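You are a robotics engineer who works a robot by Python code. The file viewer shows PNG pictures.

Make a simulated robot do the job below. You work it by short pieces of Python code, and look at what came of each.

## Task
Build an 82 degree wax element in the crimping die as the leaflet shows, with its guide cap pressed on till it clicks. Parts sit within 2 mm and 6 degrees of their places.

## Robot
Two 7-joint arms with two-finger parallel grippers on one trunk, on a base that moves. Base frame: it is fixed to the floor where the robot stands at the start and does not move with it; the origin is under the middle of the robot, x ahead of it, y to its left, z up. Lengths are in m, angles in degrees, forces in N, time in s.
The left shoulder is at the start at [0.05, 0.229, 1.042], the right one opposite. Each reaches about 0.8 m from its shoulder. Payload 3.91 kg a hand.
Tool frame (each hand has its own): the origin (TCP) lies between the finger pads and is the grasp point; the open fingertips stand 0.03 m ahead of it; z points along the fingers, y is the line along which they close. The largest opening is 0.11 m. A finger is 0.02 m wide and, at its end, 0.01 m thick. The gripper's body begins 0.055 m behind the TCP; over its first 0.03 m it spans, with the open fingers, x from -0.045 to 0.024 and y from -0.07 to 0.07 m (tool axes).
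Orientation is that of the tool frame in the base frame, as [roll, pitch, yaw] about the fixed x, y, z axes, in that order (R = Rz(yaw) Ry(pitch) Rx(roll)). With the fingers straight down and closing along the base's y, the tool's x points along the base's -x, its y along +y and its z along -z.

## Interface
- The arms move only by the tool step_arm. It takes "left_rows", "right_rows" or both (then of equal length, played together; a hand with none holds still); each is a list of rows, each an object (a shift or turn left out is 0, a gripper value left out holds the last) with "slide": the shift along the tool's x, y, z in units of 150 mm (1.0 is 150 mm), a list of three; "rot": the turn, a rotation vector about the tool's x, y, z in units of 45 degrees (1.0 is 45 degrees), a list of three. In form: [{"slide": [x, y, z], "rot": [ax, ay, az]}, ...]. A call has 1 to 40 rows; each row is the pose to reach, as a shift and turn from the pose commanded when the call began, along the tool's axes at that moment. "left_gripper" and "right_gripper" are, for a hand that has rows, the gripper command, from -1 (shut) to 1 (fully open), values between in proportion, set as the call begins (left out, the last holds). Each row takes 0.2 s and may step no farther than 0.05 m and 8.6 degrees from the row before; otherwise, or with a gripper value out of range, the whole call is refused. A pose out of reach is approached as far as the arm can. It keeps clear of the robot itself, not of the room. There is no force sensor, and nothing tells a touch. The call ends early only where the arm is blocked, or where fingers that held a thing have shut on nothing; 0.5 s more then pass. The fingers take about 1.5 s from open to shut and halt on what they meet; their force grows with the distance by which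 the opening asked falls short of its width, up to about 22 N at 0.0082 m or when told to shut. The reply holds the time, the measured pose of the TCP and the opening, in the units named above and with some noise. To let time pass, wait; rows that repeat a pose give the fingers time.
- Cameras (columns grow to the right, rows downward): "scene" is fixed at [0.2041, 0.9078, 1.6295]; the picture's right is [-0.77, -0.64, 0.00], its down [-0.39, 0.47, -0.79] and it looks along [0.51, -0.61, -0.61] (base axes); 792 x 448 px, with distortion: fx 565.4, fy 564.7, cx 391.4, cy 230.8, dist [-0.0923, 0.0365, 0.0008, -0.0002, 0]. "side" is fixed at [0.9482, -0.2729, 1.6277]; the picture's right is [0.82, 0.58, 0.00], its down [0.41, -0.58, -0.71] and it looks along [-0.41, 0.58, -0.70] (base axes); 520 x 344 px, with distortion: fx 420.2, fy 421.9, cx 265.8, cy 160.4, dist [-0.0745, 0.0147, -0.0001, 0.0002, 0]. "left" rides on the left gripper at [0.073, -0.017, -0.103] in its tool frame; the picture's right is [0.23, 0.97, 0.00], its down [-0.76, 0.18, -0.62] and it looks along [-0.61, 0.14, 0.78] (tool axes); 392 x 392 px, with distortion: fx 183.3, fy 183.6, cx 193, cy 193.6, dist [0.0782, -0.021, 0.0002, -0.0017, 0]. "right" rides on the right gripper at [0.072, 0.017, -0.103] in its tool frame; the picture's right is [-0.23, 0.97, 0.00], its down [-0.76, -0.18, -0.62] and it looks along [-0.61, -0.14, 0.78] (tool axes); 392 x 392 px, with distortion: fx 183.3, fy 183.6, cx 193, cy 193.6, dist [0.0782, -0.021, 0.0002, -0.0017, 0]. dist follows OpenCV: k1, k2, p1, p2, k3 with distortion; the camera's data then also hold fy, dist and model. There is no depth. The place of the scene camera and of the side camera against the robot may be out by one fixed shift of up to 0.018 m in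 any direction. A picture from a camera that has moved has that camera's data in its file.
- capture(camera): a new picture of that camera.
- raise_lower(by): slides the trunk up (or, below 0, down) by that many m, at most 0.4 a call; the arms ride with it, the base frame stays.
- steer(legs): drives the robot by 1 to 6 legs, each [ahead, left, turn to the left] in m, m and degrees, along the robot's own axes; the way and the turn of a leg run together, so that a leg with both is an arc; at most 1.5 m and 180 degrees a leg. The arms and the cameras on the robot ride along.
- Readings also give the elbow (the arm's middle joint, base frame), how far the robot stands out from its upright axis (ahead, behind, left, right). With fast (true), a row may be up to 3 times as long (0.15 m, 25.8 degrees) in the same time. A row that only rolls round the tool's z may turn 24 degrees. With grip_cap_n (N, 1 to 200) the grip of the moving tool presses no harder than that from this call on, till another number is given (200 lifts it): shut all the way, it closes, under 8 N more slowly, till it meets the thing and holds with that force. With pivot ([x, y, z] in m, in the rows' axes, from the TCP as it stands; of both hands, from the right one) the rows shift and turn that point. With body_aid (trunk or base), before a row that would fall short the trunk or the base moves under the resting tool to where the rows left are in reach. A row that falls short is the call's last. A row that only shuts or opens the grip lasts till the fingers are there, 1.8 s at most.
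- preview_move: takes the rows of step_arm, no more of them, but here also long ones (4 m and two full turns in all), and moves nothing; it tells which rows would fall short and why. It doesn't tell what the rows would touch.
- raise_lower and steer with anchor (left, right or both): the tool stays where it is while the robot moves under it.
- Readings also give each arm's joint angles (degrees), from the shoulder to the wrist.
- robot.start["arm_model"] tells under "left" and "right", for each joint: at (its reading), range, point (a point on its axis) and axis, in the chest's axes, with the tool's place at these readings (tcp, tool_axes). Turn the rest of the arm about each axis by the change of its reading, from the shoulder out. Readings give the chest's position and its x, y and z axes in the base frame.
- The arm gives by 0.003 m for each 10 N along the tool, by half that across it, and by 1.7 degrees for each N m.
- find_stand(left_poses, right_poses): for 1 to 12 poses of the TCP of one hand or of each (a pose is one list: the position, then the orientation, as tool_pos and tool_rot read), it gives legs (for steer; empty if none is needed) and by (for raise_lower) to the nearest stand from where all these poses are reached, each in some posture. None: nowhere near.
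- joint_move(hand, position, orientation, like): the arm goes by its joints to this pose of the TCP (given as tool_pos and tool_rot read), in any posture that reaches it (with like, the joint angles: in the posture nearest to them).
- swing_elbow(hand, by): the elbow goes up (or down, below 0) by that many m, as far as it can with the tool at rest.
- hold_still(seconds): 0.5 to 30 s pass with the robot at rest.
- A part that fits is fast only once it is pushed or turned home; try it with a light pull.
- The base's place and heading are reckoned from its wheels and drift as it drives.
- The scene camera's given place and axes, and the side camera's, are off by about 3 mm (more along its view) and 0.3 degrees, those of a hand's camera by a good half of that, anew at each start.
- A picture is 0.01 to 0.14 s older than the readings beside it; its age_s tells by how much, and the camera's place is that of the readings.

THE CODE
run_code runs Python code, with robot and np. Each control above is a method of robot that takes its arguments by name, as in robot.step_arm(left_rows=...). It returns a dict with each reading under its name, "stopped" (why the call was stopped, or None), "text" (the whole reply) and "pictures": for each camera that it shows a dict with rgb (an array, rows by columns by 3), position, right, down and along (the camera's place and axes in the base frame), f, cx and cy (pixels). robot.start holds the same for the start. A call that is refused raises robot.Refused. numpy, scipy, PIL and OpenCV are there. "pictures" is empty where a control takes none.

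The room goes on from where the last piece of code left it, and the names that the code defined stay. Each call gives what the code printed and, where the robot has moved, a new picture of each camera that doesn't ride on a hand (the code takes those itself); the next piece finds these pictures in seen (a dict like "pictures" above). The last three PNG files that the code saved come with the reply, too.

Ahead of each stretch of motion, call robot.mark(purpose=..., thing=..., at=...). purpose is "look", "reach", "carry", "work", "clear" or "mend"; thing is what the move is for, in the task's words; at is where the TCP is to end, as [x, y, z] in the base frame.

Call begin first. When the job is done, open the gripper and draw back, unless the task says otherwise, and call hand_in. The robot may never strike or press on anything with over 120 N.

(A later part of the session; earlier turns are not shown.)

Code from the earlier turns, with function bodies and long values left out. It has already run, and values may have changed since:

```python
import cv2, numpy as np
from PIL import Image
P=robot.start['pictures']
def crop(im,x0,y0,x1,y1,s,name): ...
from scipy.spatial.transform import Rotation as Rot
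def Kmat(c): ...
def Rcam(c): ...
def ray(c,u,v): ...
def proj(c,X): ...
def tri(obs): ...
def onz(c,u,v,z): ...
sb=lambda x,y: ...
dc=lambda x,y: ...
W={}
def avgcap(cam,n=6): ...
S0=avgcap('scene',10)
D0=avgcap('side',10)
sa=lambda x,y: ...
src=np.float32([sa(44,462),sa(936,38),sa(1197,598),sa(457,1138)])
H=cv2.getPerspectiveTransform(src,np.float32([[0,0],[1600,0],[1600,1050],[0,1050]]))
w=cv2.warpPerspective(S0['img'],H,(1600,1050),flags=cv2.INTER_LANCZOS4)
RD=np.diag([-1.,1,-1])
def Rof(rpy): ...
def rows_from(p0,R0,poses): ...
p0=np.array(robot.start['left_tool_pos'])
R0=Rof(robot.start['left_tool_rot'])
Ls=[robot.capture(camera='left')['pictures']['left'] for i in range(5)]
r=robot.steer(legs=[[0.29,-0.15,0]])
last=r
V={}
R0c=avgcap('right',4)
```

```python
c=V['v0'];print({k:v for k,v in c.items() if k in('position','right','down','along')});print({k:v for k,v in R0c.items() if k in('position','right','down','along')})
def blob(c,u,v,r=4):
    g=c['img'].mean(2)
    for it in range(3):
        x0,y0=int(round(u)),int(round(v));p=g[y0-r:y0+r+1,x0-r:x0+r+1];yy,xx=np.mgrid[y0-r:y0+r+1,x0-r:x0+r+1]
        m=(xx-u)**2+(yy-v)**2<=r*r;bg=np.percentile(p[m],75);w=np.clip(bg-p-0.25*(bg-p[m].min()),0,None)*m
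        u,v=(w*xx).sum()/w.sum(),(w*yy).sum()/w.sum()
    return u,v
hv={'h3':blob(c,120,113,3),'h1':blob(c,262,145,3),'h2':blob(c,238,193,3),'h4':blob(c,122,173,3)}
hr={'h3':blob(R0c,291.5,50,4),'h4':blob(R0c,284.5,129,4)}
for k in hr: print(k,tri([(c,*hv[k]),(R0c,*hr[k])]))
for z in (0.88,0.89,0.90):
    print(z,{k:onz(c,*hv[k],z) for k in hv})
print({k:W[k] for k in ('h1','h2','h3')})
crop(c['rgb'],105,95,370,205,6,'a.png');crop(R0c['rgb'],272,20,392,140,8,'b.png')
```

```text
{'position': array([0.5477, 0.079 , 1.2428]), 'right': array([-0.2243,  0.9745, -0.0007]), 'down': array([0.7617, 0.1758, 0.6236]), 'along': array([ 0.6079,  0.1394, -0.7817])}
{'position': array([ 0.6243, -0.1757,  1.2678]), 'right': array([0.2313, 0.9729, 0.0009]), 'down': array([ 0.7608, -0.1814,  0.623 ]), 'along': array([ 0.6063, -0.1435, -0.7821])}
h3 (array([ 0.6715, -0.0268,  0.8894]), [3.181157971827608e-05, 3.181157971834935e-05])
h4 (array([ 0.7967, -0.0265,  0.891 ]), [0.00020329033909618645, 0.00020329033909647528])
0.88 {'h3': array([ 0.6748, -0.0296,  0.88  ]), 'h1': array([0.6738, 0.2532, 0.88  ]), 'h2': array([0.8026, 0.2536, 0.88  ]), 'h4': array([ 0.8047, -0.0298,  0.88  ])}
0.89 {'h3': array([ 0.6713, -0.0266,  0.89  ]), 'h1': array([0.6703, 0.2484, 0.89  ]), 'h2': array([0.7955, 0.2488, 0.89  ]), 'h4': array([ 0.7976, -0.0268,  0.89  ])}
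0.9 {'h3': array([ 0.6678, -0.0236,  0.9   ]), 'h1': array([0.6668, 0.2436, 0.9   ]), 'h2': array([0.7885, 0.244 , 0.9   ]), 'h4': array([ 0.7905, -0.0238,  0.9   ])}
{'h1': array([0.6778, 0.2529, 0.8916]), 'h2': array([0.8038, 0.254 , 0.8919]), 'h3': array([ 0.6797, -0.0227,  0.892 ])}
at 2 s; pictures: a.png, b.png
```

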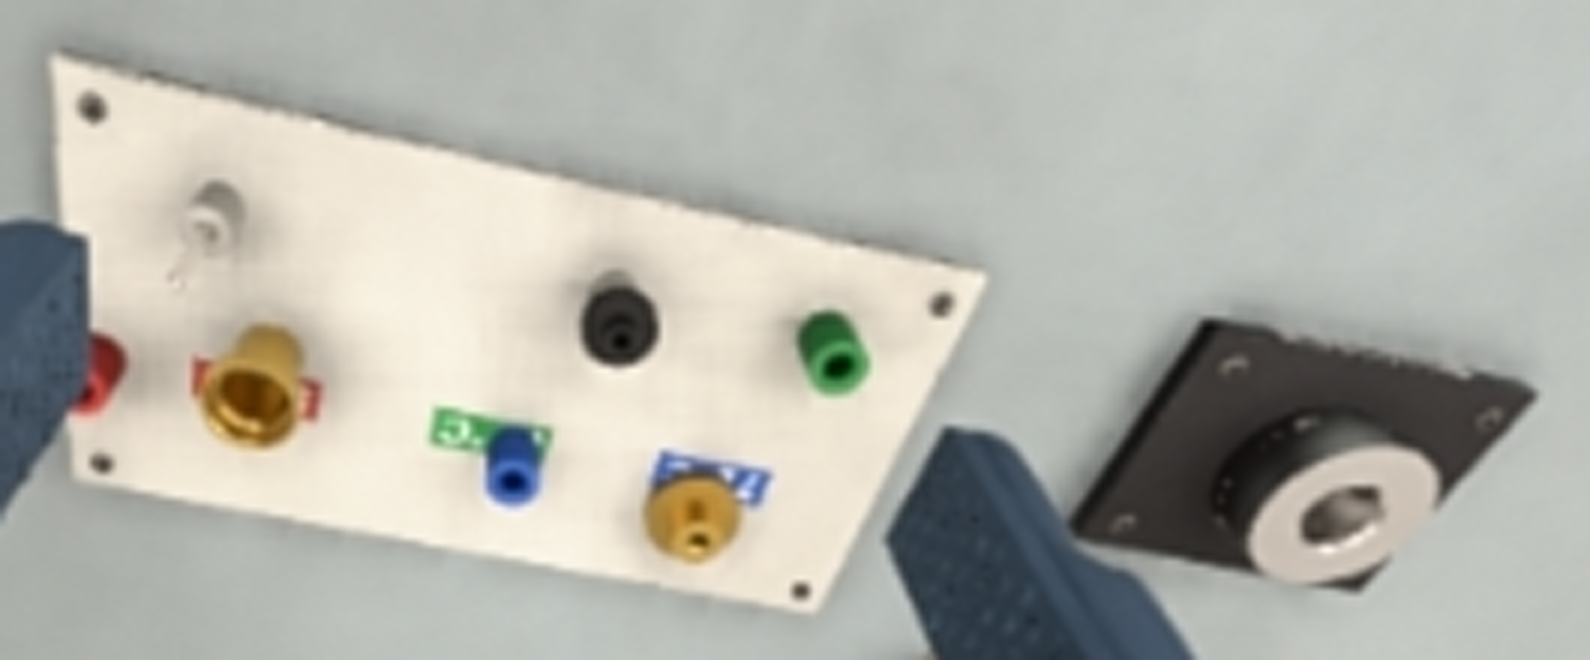

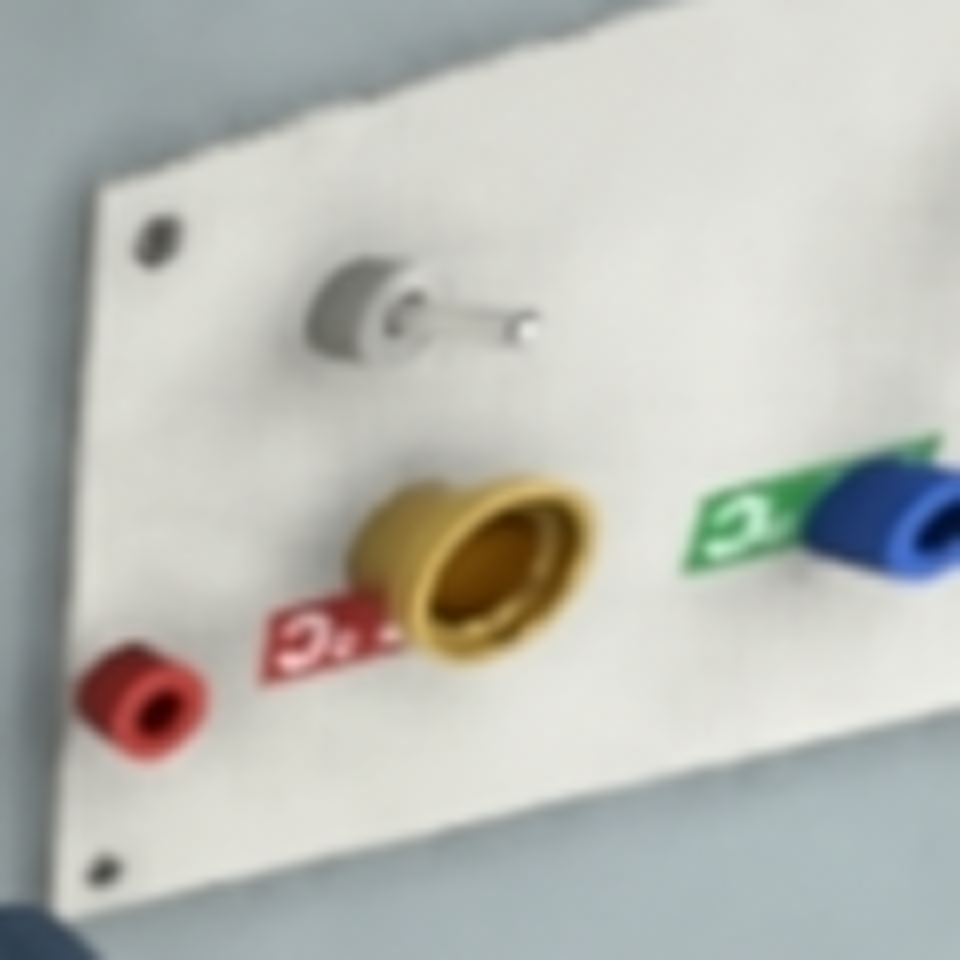

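```python
from scipy.interpolate import CubicSpline
SH=np.array([-0.008,-0.0043,-0.002])
Rt0=np.array(robot.start['arm_model']['left']['tool_axes']).T
U,_,Vt=np.linalg.svd(Rt0);Rt0=U@Vt
R_tc=Rt0.T@Rcam(P['left']); t_tc=np.array([0.0726,-0.0167,-0.1026])
def tool_of(c):
    R=Rcam(c)@R_tc.T; return c['position']-R@t_tc,R
cmd_p,cmd_R=tool_of(V['v0']); print(cmd_p,Rot.from_matrix(cmd_R).as_euler('xyz',degrees=True))
cmd_R=Rot.from_euler('z',-0.2,degrees=True).as_matrix()@RD
LOG=[]
def G(w): return float(np.clip(w/0.055-1,-1,1))
def path(pts,blend=0.03):
    pts=[np.array(p,float) for p in pts];out=[pts[0]]
    for i in range(1,len(pts)-1):
        a,b,c=pts[i-1:i+2];la,lc=np.linalg.norm(a-b),np.linalg.norm(c-b)
        bl=blend[i-1] if hasattr(blend,'__len__') else (blend,blend)
        A=b+(a-b)/la*min(bl[0],la*(0.99 if i==1 else .5));C=b+(c-b)/lc*min(bl[1],lc*(0.99 if i==len(pts)-2 else .5))
        for t in np.linspace(0,1,20): out.append((1-t)**2*A+2*t*(1-t)*b+t*t*C)
    out.append(pts[-1]);return np.array(out)
def move(pts,v=0.15,grip=None,blend=0.03,R=None,nmin=2,hold=0,**kw):
    global cmd_p,cmd_R,last
    Q=path([cmd_p]+list(pts),blend);s=np.r_[0,np.cumsum(np.linalg.norm(np.diff(Q,axis=0),axis=1))]
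    n=int(min(40-hold,max(nmin,np.ceil(s[-1]*1.5/(v*0.2)))));t=np.arange(1,n+1)/n;f=3*t*t-2*t**3
    R1=cmd_R if R is None else R;rv=Rot.from_matrix(cmd_R.T@R1).as_rotvec()
    poses=[(np.array([np.interp(x*s[-1],s,Q[:,j]) for j in range(3)]),cmd_R@Rot.from_rotvec(rv*x).as_matrix()) for x in f]
    poses+=poses[-1:]*hold
    a=dict(left_rows=rows_from(cmd_p,cmd_R,poses),**kw)
    if grip is not None:a['left_gripper']=grip
    r=robot.step_arm(**a);last=r;cmd_p,cmd_R=poses[-1]
    LOG.append((cmd_p.copy(),cmd_R.copy(),r))
    print('t',r['time'],'stopped',r['stopped'],'cmd',cmd_p,'meas',r['left_tool_pos'],r['left_tool_rot'],'gap',r['left_finger_gap'],'\n  joints',r['left_joint angles'],'chest',r['chest position'],list(r['pictures']))
    if r['stopped']: print(r['text'])
    return r
def snap(name,n=4):
    c=avgcap('left',n);V[name]=c;c['cmd']=cmd_p.copy();p,R=tool_of(c)
    print(name,'tool by cam',p,Rot.from_matrix(RD.T@R).as_rotvec(degrees=True).round(2),'-cmd mm',((p-cmd_p)*1e3).round(2));return c
cup=W['cup']+SH
tgt=[cup[0],cup[1],0.988]
robot.mark(purpose="reach",thing="brass cup of the wax element",at=[float(cup[0]),float(cup[1]),0.947])
move([tgt],v=0.2,grip=G(0.052))
c=snap('cup_h')
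crop(c['rgb'],0,0,392,260,4,'a.png');crop(c['rgb'],130,60,260,190,9,'b.png')
```

```text
[0.6204 0.0954 1.1402] [-179.9384    0.0143  179.8535]
t 4.3 stopped None cmd [0.7391 0.0304 0.988 ] meas [0.74, 0.0303, 0.989] [179.9, 0.1, 180.0] gap 0.0521 
  joints [-45.6, 145.6, 54.3, 97.5, 124.5, -80.2, 48.6] chest [0.2816, -0.1486, 1.0424] []
cup_h tool by cam [0.7402 0.0286 0.9884] [-0.02 -0.03  0.12] -cmd mm [ 1.1  -1.87  0.44]
at 4 s; pictures: scene, side, a.png, b.png
```

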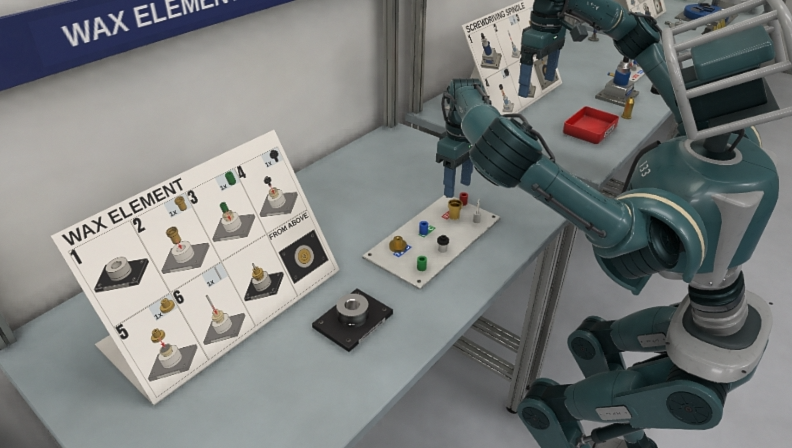

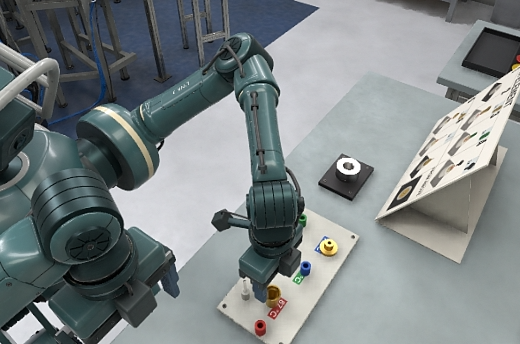

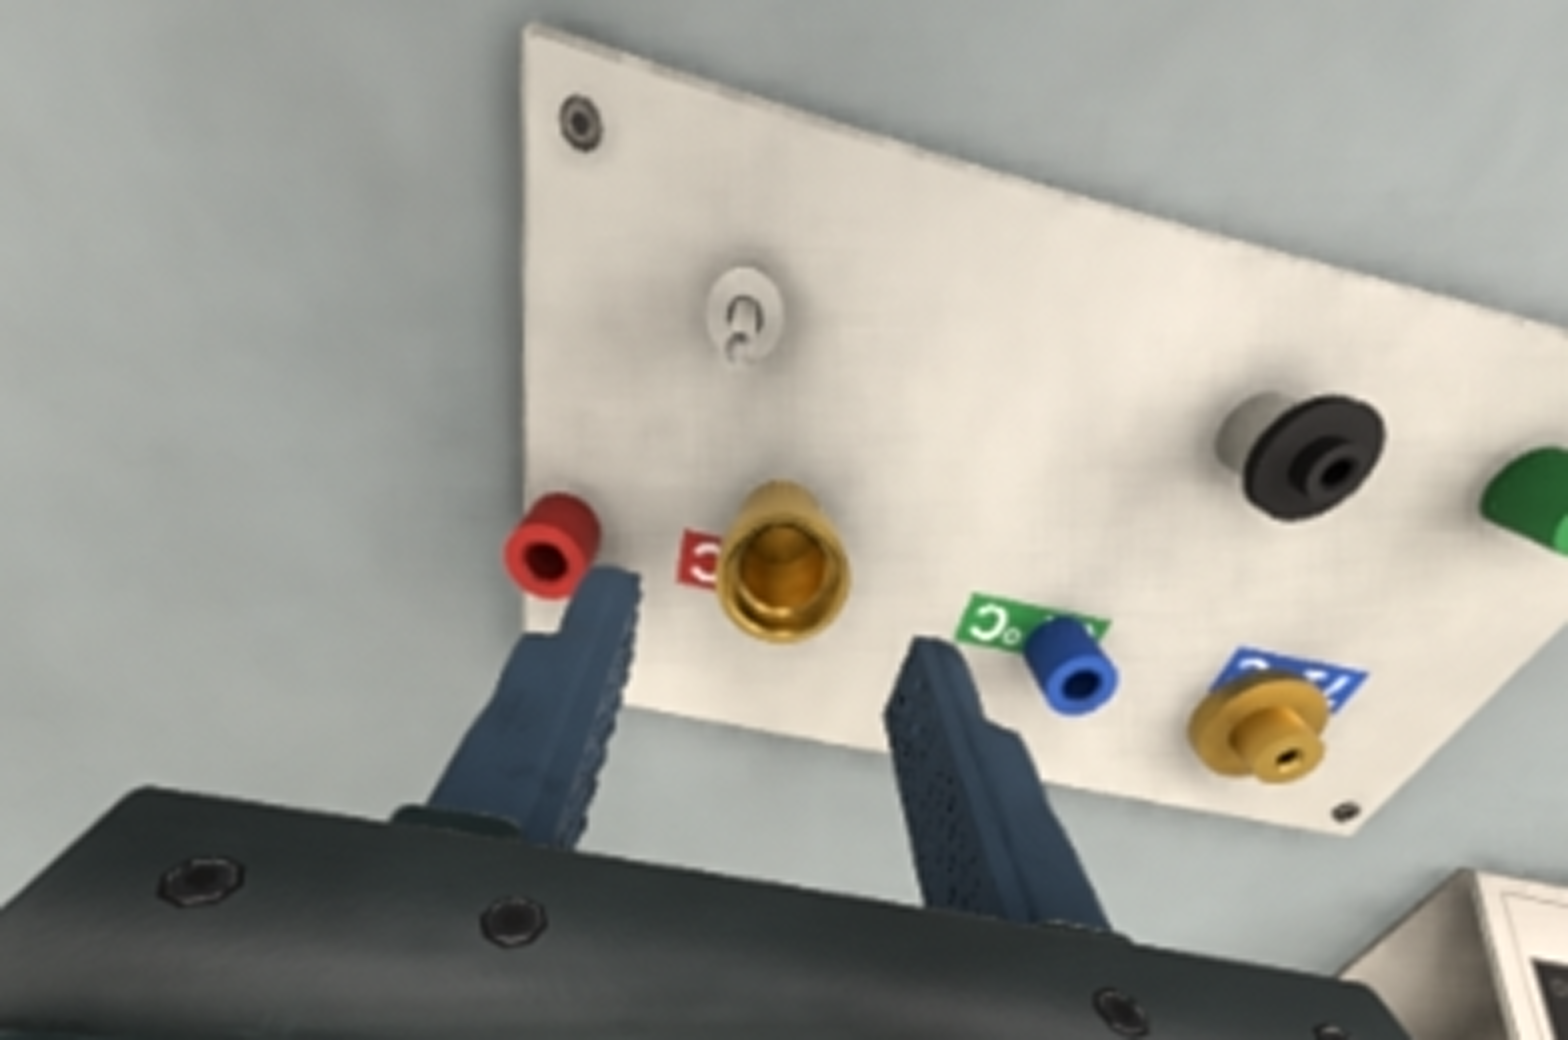

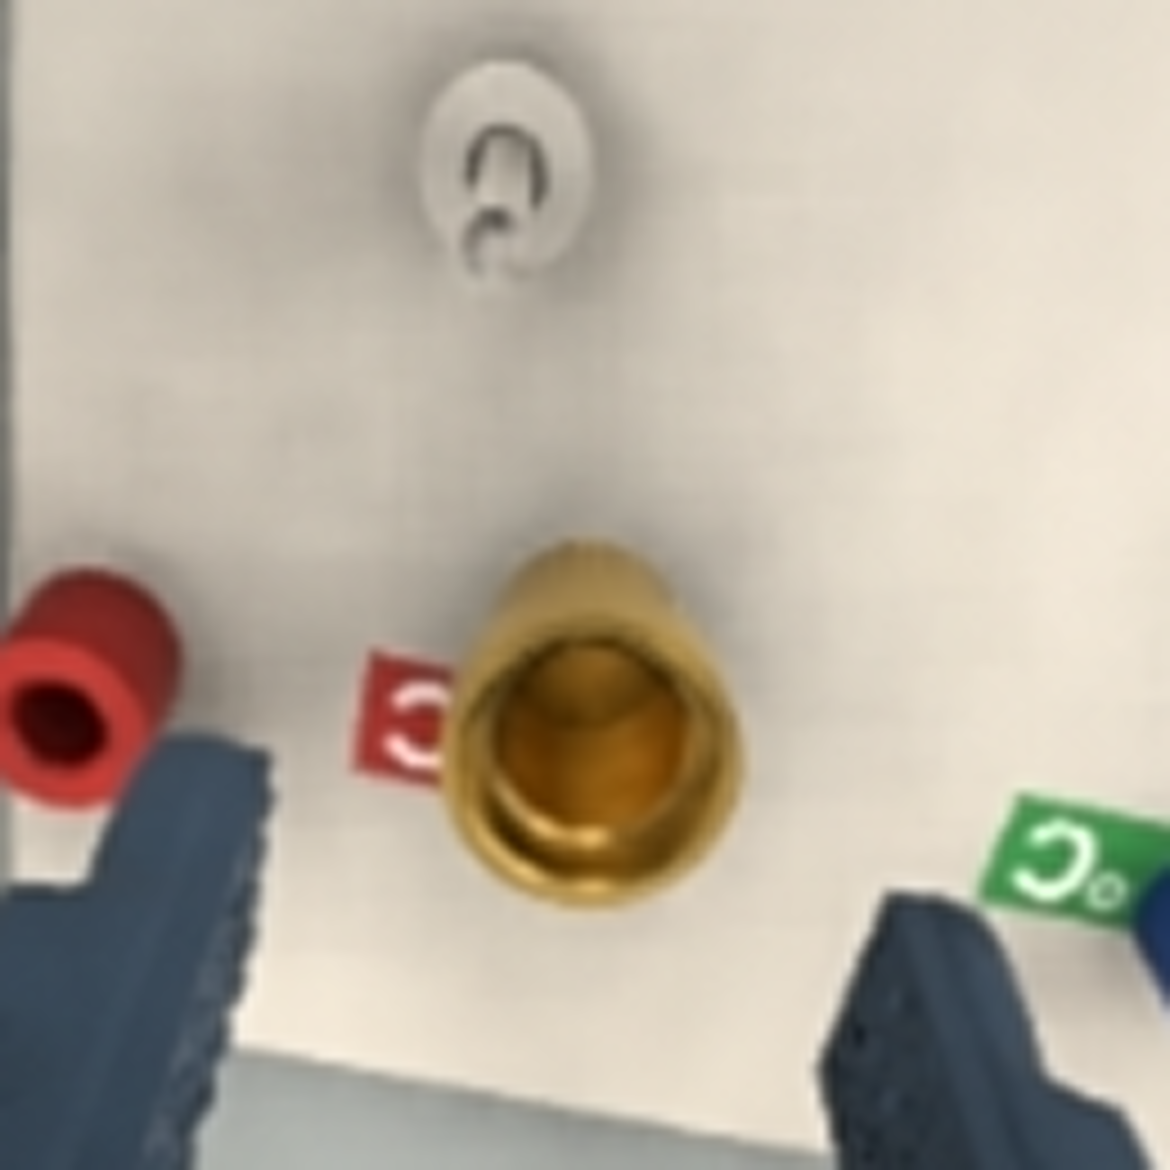

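```python
from scipy.ndimage import map_coordinates, binary_dilation, binary_opening, spline_filter
# all model units: mm
def Rtilt(a,b): return Rot.from_rotvec(np.radians([-b,a,0])).as_matrix()  # a: top leans +x, b: top leans +y
Q=dict(zt=890.,scr_r=4.,scr_h=0.5,
 cup_rb=11,cup_h1=28,cup_rc=15,cup_H=36,cup_ri=12.5,cup_hs=30,cup_rj=9.5,
 pel_r=9,pel_H=24,pel_ri=4.5,
 bs_r=9,bs_H=22,boot_rf=12,boot_tf=3,boot_rk=6,boot_H=9,boot_ri=2.7,boot_rs=4,boot_L=18,
 cap_rf=17,cap_hf=8,cap_rb=8,cap_H=22,cap_ri=2.7,
 ps_r=8,ps_H=18,ps_ri=3.3,pin_r=2,pin_L=55,
 die_r=27,die_H=27,die_ri=12)
for k,n in [('cup','cup'),('green','green'),('blue','blue'),('red','red'),('boot','boot'),('bs','boot'),('cap','cap'),('ps','pinbase'),('pin','pinbase'),('die','die'),('h1','h1'),('h2','h2'),('h3','h3')]:
    Q[k+'_x'],Q[k+'_y']=(W[n]+SH)[:2]*1e3
Q['h4_x'],Q['h4_y']=796.7,-26.5
Q['die_z']=922.
def shape(t,q):
    # solids (r,z0,z1,rhole), circles (r,z), sides (r,z0,z1)
    if t=='cup':
        so=[(q['cup_rb'],0,q['cup_h1'],q['cup_rj']),(q['cup_rb'],0,2,0),(q['cup_rc'],q['cup_h1'],q['cup_hs'],q['cup_rj']),(q['cup_rc'],q['cup_h1'],q['cup_H'],q['cup_ri'])]
        return so,[(q['cup_rb'],0,'a'),(q['cup_rc'],q['cup_h1'],'s'),(q['cup_rc'],q['cup_H'],'f'),(q['cup_ri'],q['cup_H'],'a')],[(q['cup_rb'],0,q['cup_h1']),(q['cup_rc'],q['cup_h1'],q['cup_H'])]
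    if t=='pel': return [(q['pel_r'],0,q['pel_H'],0)],[(q['pel_r'],0,'a'),(q['pel_r'],q['pel_H'],'a'),(q['pel_ri'],q['pel_H'],'a')],[(q['pel_r'],0,q['pel_H'])]
    if t=='bs': return [(q['bs_r'],0,q['bs_H'],0)],[(q['bs_r'],0,'a')],[(q['bs_r'],0,q['bs_H'])]
    if t=='ps': return [(q['ps_r'],0,q['ps_H'],0)],[(q['ps_r'],0,'a'),(q['ps_r'],q['ps_H'],'a')],[(q['ps_r'],0,q['ps_H'])]
    if t=='boot': return [(q['boot_rf'],0,q['boot_tf'],0),(q['boot_rk'],0,q['boot_H'],0),(q['boot_rs'],-q['boot_L'],1,0)],[(q['boot_rf'],0,'s'),(q['boot_rf'],q['boot_tf'],'a'),(q['boot_rk'],q['boot_tf'],'a'),(q['boot_rk'],q['boot_H'],'a'),(q['boot_ri'],q['boot_H'],'a'),(q['boot_rs'],-q['boot_L'],'a')],[(q['boot_rf'],0,q['boot_tf']),(q['boot_rk'],q['boot_tf'],q['boot_H']),(q['boot_rs'],-q['boot_L'],0)]
    if t=='cap': return [(q['cap_rf'],0,q['cap_hf'],0),(q['cap_rb'],0,q['cap_H'],0)],[(q['cap_rf'],0,'a'),(q['cap_rf'],q['cap_hf'],'f'),(q['cap_rb'],q['cap_H'],'a'),(q['cap_rb'],q['cap_hf'],'a'),(q['cap_ri'],q['cap_H'],'a')],[(q['cap_rf'],0,q['cap_hf']),(q['cap_rb'],q['cap_hf'],q['cap_H'])]
    if t=='scr': return [],[(q['scr_r'],0,'a')],[]
    if t=='pin': return [(q['pin_r'],0,q['pin_L'],0)],[],[(q['pin_r'],0,q['pin_L'])]
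    if t=='pinx': return [(q['pin_r']+1.5,0,q['pin_L']+2,0)],[],[]
    if t=='die': return [(q['die_r'],-q['die_H'],0,q['die_ri'])],[(q['die_r'],0,'a'),(q['die_ri'],0,'a')],[]
# object: name -> (type, function giving x,y,z,a,b)
def ontray(k,dz=None): return lambda q:(q[k+'_x'],q[k+'_y'],q['zt']+(q[dz] if dz else 0),q.get(k+'_a',0),q.get(k+'_b',0))
def free_(k): return lambda q:(q[k+'_x'],q[k+'_y'],q[k+'_z'],q.get(k+'_a',0),q.get(k+'_b',0))
OB={'cup':('cup',ontray('cup')),'green':('pel',ontray('green')),'blue':('pel',ontray('blue')),'red':('pel',ontray('red')),'bs':('bs',ontray('bs')),'boot':('boot',ontray('boot','bs_H')),'cap':('cap',ontray('cap')),'ps':('ps',ontray('ps')),'pin':('pinx',ontray('pin')),'die':('die',free_('die'))}
for k in ['h1','h2','h3','h4']:OB[k]=('scr',ontray(k,'scr_h'))
VW={}
def handmask(c,right=False):
    im=c['img'];r,g,b=im[...,0],im[...,1],im[...,2]
    m=(b-r>0.28*b)&(g-r>4)&(b<150)&(b-g<0.40*b)&(b-g>0.08*b)&(b>22)
    m=binary_opening(m,iterations=2)
    yy,xx=np.mgrid[:392,:392]
    m|=(yy>192+ (xx if not right else 391-xx)*0.15)
    return binary_dilation(m,iterations=3)
def addview(n,c,objs,mask=None,sp=0.7,sr=0.08):
    VW[n]=dict(c=c,objs=list(objs),mask=mask,sp=sp,sr=sr,R=Rcam(c),sf=[spline_filter(c['img'][...,i]) for i in range(3)])
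    for s in ['tx','ty','tz','rx','ry','rz']:Q[n+'.'+s]=0.
def campose(n,q):
    v=VW[n];dR=np.array([q[n+'.rx'],q[n+'.ry'],q[n+'.rz']])
    if n not in ('S','D','R') and not n.startswith(('S_','D_','R_')): dR=dR+[q['L.rx'],q['L.ry'],q['L.rz']]
    elif len(n)>1: return campose(n[0],q)
    return v['c']['position']*1e3+[q[n+'.tx'],q[n+'.ty'],q[n+'.tz']],Rot.from_rotvec(np.radians(dR)).as_matrix()@v['R']
Q.update({'L.rx':0.,'L.ry':0.,'L.rz':0.})
def pj(c,O,R,X):
    Y=(X-O)@R;x=Y[:,0]/Y[:,2];y=Y[:,1]/Y[:,2];k1,k2,p1,p2,_=c['dist'];r2=x*x+y*y;f=1+k1*r2+k2*r2*r2
    uv=np.c_[(x*f+2*p1*x*y+p2*(r2+2*x*x))*c['f']+c['cx'],(y*f+p1*(r2+2*y*y)+2*p2*x*y)*c['fy']+c['cy']]
    uv[(r2>2.6)|(Y[:,2]<=0)]=-100;return uv
def frame(o,q):
    x,y,z,a,b=OB[o][1](q);return np.array([x,y,z]),(Rtilt(a,b) if a or b else np.eye(3))
def fpts(o,q,O,kind,i,t):
    so,ci,si=shape(OB[o][0],q);p,R=frame(o,q)
    if kind==0: r,z,_=ci[i];L=np.c_[r*np.cos(t),r*np.sin(t),np.full(len(t),z)]
    else:
        r,z0,z1=si[i];ol=(O-p)@R;d=np.hypot(*ol[:2]);a=np.arctan2(ol[1],ol[0])+kind*np.arccos(min(1,r/d))
        L=np.c_[np.full(len(t),r*np.cos(a)),np.full(len(t),r*np.sin(a)),z0+(z1-z0)*t]
    return L@R.T+p
def hits(objs,q,X,d,steps,mg=0.08):
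    Y=X[:,None]+d[:,None]*steps[None,:,None];h=np.zeros(len(X),bool)
    for o in objs:
        so=shape(OB[o][0],q)[0]
        if not so: continue
        p,R=frame(o,q)
        if np.linalg.norm(X.mean(0)-p)>130: continue
        L=(Y-p)@R;rr=np.hypot(L[...,0],L[...,1]);z=L[...,2]
        for r,z0,z1,rh in so: h|=((rr<r-mg)&((rr>rh+mg)|(rh==0))&(z>z0+mg)&(z<z1-mg)).any(1)
    return h
def samples(n,q):
    v=VW[n];c=v['c'];O,R=campose(n,q);out=[];Hh,Ww=c['img'].shape[:2]
    for o in v['objs']:
        so,ci,si=shape(OB[o][0],q);p,_=frame(o,q);sc=c['f']/np.linalg.norm(p-O)
        fs=[(0,i,np.linspace(0,2*np.pi,max(8,int(6.28*ci[i][0]*sc)),endpoint=False)) for i in range(len(ci))]
        for i in range(len(si)):
            for kd in (-1,1):
                e=pj(c,O,R,fpts(o,q,O,kd,i,np.array([0,1.])));m=int(min(60,np.linalg.norm(e[0]-e[1])))
                if m>=2: fs.append((kd,i,(np.arange(m)+.5)/m))
        for kd,i,t in fs:
            X=fpts(o,q,O,kd,i,t);uv=pj(c,O,R,X);ok=(uv[:,0]>3)&(uv[:,0]<Ww-4)&(uv[:,1]>3)&(uv[:,1]<Hh-4)
            if not ok.any():continue
            d=O-X;d/=np.linalg.norm(d,axis=1)[:,None];ok&=~hits(v['objs'],q,X,d,np.arange(0.4,70,0.5))
            if kd==0 and ci[i][2] in 'fs': ok&=~hits([o],q,X,-d,np.arange(0.4,50,0.5))
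            if v['mask'] is not None: ok&=~v['mask'][np.clip(uv[:,1].round().astype(int),0,Hh-1),np.clip(uv[:,0].round().astype(int),0,Ww-1)]
            if not ok.any():continue
            tg=pj(c,O,R,fpts(o,q,O,kd,i,t+1e-3))-uv;nr=np.c_[tg[:,1],-tg[:,0]];nr/=np.linalg.norm(nr,axis=1)[:,None]+1e-12
            out.append([o,kd,i,t[ok],uv[ok],nr[ok]])
    return out
def measure(n,q,rng=2.,thr=9,only=None):
    v=VW[n];out=[];s=np.arange(-rng-.5,rng+.51,0.1)
    for o,kd,i,t,uv,nr in samples(n,q):
        if only and o not in only: continue
        pp=uv[:,None]+nr[:,None]*s[None,:,None]
        I=np.stack([map_coordinates(f,[pp[...,1],pp[...,0]],order=3,prefilter=False,mode='nearest') for f in v['sf']],-1)
        g=np.linalg.norm(I[:,10:]-I[:,:-10],axis=2);ss=s[5:-5]
        pk=np.zeros_like(g,bool);pk[:,1:-1]=(g[:,1:-1]>=g[:,:-2])&(g[:,1:-1]>g[:,2:])
        sc=g*pk*np.exp(-ss**2/(2*(0.7*rng)**2));j=sc.argmax(1);a=np.arange(len(j));ok=(sc[a,j]>0)&(g[a,j]>thr)
        j=np.clip(j,1,len(ss)-2);den=g[a,j-1]-2*g[a,j]+g[a,j+1];off=ss[j]+0.05*(g[a,j-1]-g[a,j+1])/np.where(abs(den)>1e-9,den,1)
        w=np.clip(g[a,j]/60,0.2,1)
        if ok.any(): out.append((o,kd,i,t[ok],(uv+nr*off[:,None])[ok],nr[ok],w[ok]))
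    return out
def fit(views,free,rngs=(2.5,1.8,1.2,1.0),prior={},cams=None,only=None,verbose=True):
    cams=views if cams is None else cams
    free=list(free)+[n+'.'+s for n in cams for s in ['tx','ty','tz','rx','ry','rz']];q0=dict(Q)
    pm=[];ps=[]
    for k in free:
        if k in prior: pm.append(prior[k][0]);ps.append(prior[k][1])
        elif k.startswith('L.'): pm.append(0);ps.append(0.2)
        elif '.' in k: n,s=k.split('.');pm.append(0);ps.append(VW[n]['sp'] if s[0]=='t' else VW[n]['sr'])
        else: pm.append(q0[k]);ps.append(4.)
    pm=np.array(pm);ps=np.array(ps)
    for rng in rngs:
        M={n:measure(n,Q,rng,only=only) for n in views}
        def rv(n,q):
            O,R=campose(n,q)
            if not M[n]: return np.zeros(0)
            X=np.vstack([fpts(o,q,O,kd,i,t) for o,kd,i,t,*_ in M[n]]);uv,nr,w=CC[n]
            return ((pj(VW[n]['c'],O,R,X)-uv)*nr).sum(1)
        CC={n:[np.concatenate([m[j] for m in M[n]]) for j in (4,5,6)] for n in views if M[n]}
        vs=[n for n in views if M[n]]
        for it in range(3):
            x=np.array([Q[k] for k in free],float);A=np.diag(1/ps**2);b=(pm-x)/ps**2;rms={}
            for n in vs:
                r0=rv(n,Q);rms[n]=(len(r0),round(float(1.48*np.median(abs(r0))),2))
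                if it==0:
                    J=np.zeros((len(r0),len(free)))
                    for j,k in enumerate(free):
                        if '.' in k and k.split('.')[0] not in (n,'L',n[0]): continue
                        q=dict(Q);q[k]+=0.01;J[:,j]=(rv(n,q)-r0)/0.01
                    VW[n]['J']=J
                J=VW[n]['J'];w=CC[n][2]/(1+(r0/(0.3*rng))**2)/0.45**2
                A+=J.T@(J*w[:,None]);b-=J.T@(w*r0)
            dx=np.linalg.solve(A,b)
            for k,d in zip(free,dx):Q[k]+=d
    sd=np.sqrt(np.diag(np.linalg.inv(A)))
    if verbose:
        print(rms);print('; '.join(f'{k} {Q[k]:.2f}±{s:.2f}' for k,s in zip(free,sd) if '.' not in k or k[:2]=='L.'))
        for n in cams: print(' ',n,np.round([Q[n+'.'+s] for s in ['tx','ty','tz','rx','ry','rz']],2))
def show(n,box,s,name):
    x0,y0,x1,y1=box;im=cv2.resize(VW[n]['c']['rgb'][y0:y1,x0:x1],None,fx=s,fy=s,interpolation=cv2.INTER_CUBIC)
    for o,kd,i,t,uv,nr in samples(n,Q):
        for u,v in uv: cv2.circle(im,(int(round((u-x0+.5)*s-.5)),int(round((v-y0+.5)*s-.5))),1,(255,0,255),-1)
    if name: Image.fromarray(im).save(name)
    return im
ALL=list(OB)
addview('S',S0,ALL,None,10,0.4);addview('D',D0,ALL,None,10,0.4)
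for n in 'SD':
    for s,x in zip(['tx','ty','tz'],SH*1e3):Q[n+'.'+s]=x
addview('R',R0c,ALL,handmask(R0c,True),2.5,0.25)
addview('v0',V['v0'],ALL,handmask(V['v0']));addview('cup_h',V['cup_h'],ALL,handmask(V['cup_h']))
import time;t=time.time()
fit(['S','D'],[],rngs=(3,2,1.5))
XY=[k+s for k in ALL if k!='pin' for s in('_x','_y')]+['zt','die_z']
fit(list(VW),XY,rngs=(3,3,2))
DIM='scr_r cup_rb cup_h1 cup_rc cup_H cup_ri pel_r pel_H pel_ri bs_r bs_H boot_rf boot_tf boot_rk boot_H boot_ri cap_rf cap_hf cap_rb cap_H cap_ri ps_r ps_H die_r die_ri'.split()
LR=['L.rx','L.ry','L.rz']
fit(list(VW),XY+DIM+LR,rngs=(2,1.5,1.2,1));print(time.time()-t)
show('cup_h',(115,15,255,170),8,'a.png');show('cup_h',(245,85,392,215),9,'b.png');show('v0',(105,95,370,205),6,'c.png');
```

```text
{'S': (735, 0.46), 'D': (680, 0.57)}

  S [  1.42  -3.9  -10.33  -0.43   0.29  -0.27]
  D [-10.71  -3.08  -2.1    0.08  -0.34  -0.  ]
{'S': (756, 0.36), 'D': (715, 0.35), 'R': (252, 0.42), 'v0': (636, 0.36), 'cup_h': (878, 0.48)}
cup_x 734.53±0.50; cup_y 31.03±0.48; green_x 686.74±0.51; green_y 208.68±0.53; blue_x 750.83±0.51; blue_y 117.36±0.49; red_x 748.30±0.51; red_y -23.84±0.50; bs_x 688.82±0.50; bs_y 137.70±0.50; boot_x 688.76±0.49; boot_y 137.99±0.49; cap_x 761.94±0.52; cap_y 187.11±0.52; ps_x 690.03±0.49; ps_y 12.78±0.48; die_x 698.93±0.58; die_y 387.21±0.65; h1_x 668.40±0.57; h1_y 241.23±0.60; h2_x 789.17±0.58; h2_y 241.52±0.59; h3_x 669.63±0.50; h3_y -23.90±0.49; h4_x 791.20±0.61; h4_y -24.07±0.58; zt 899.44±0.56; die_z 930.41±0.58
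  S [  8.36 -35.74 -27.66  -0.29  -0.18  -0.18]
  D [-20.54   9.65 -19.96   0.    -0.13  -0.06]
  R [-0.66  8.08 -2.46 -0.05 -0.05  0.01]
  v0 [ 2.52 -0.33 -2.58 -0.08 -0.03 -0.04]
  cup_h [-0.87  1.02  2.46  0.06 -0.05  0.06]
{'S': (739, 0.22), 'D': (694, 0.22), 'R': (228, 0.28), 'v0': (604, 0.22), 'cup_h': (851, 0.18)}
cup_x 735.87±0.64; cup_y 30.26±0.55; green_x 686.82±0.68; green_y 212.70±0.76; blue_x 752.85±0.69; blue_y 119.24±0.61; red_x 750.12±0.70; red_y -25.86±0.63; bs_x 689.01±0.62; bs_y 139.25±0.63; boot_x 689.00±0.60; boot_y 139.65±0.60; cap_x 763.91±0.76; cap_y 190.98±0.75; ps_x 689.63±0.59; ps_y 11.62±0.55; die_x 699.43±0.95; die_y 395.78±1.26; h1_x 667.91±0.75; h1_y 245.84±0.88; h2_x 791.75±0.90; h2_y 246.10±0.93; h3_x 669.25±0.60; h3_y -25.86±0.61; h4_x 793.56±0.87; h4_y -25.70±0.74; zt 893.29±1.04; die_z 924.81±0.98; scr_r 3.95±0.06; cup_rb 11.42±0.11; cup_h1 28.36±0.59; cup_rc 15.68±0.09; cup_H 36.55±0.24; cup_ri 13.53±0.08; pel_r 9.35±0.04; pel_H 23.33±0.16; pel_ri 4.83±0.07; bs_r 8.83±0.10; bs_H 21.12±0.26; boot_rf 12.36±0.06; boot_tf 5.00±0.25; boot_rk 5.75±0.09; boot_H 12.21±0.27; boot_ri 2.42±0.15; cap_rf 18.14±0.10; cap_hf 7.10±0.24; cap_rb 9.33±0.08; cap_H 21.71±0.20; cap_ri 3.25±0.21; ps_r 7.81±0.07; ps_H 20.93±0.36; die_r 27.81±0.12; die_ri 12.89±0.14; L.rx 0.07±0.08; L.ry 0.14±0.10; L.rz 0.04±0.13
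  S [ -5.01 -15.   -11.85  -0.19  -0.06  -0.08]
  D [ -9.31   0.68 -10.46   0.07   0.26  -0.06]
  R [-1.87  2.86 -0.12 -0.05  0.06 -0.12]
  v0 [ 0.44 -0.63 -0.6  -0.04  0.   -0.  ]
  cup_h [-0.59 -0.23  1.08  0.05  0.02  0.01]
6.025568246841431
at 4 s; pictures: a.png, b.png, c.png
```

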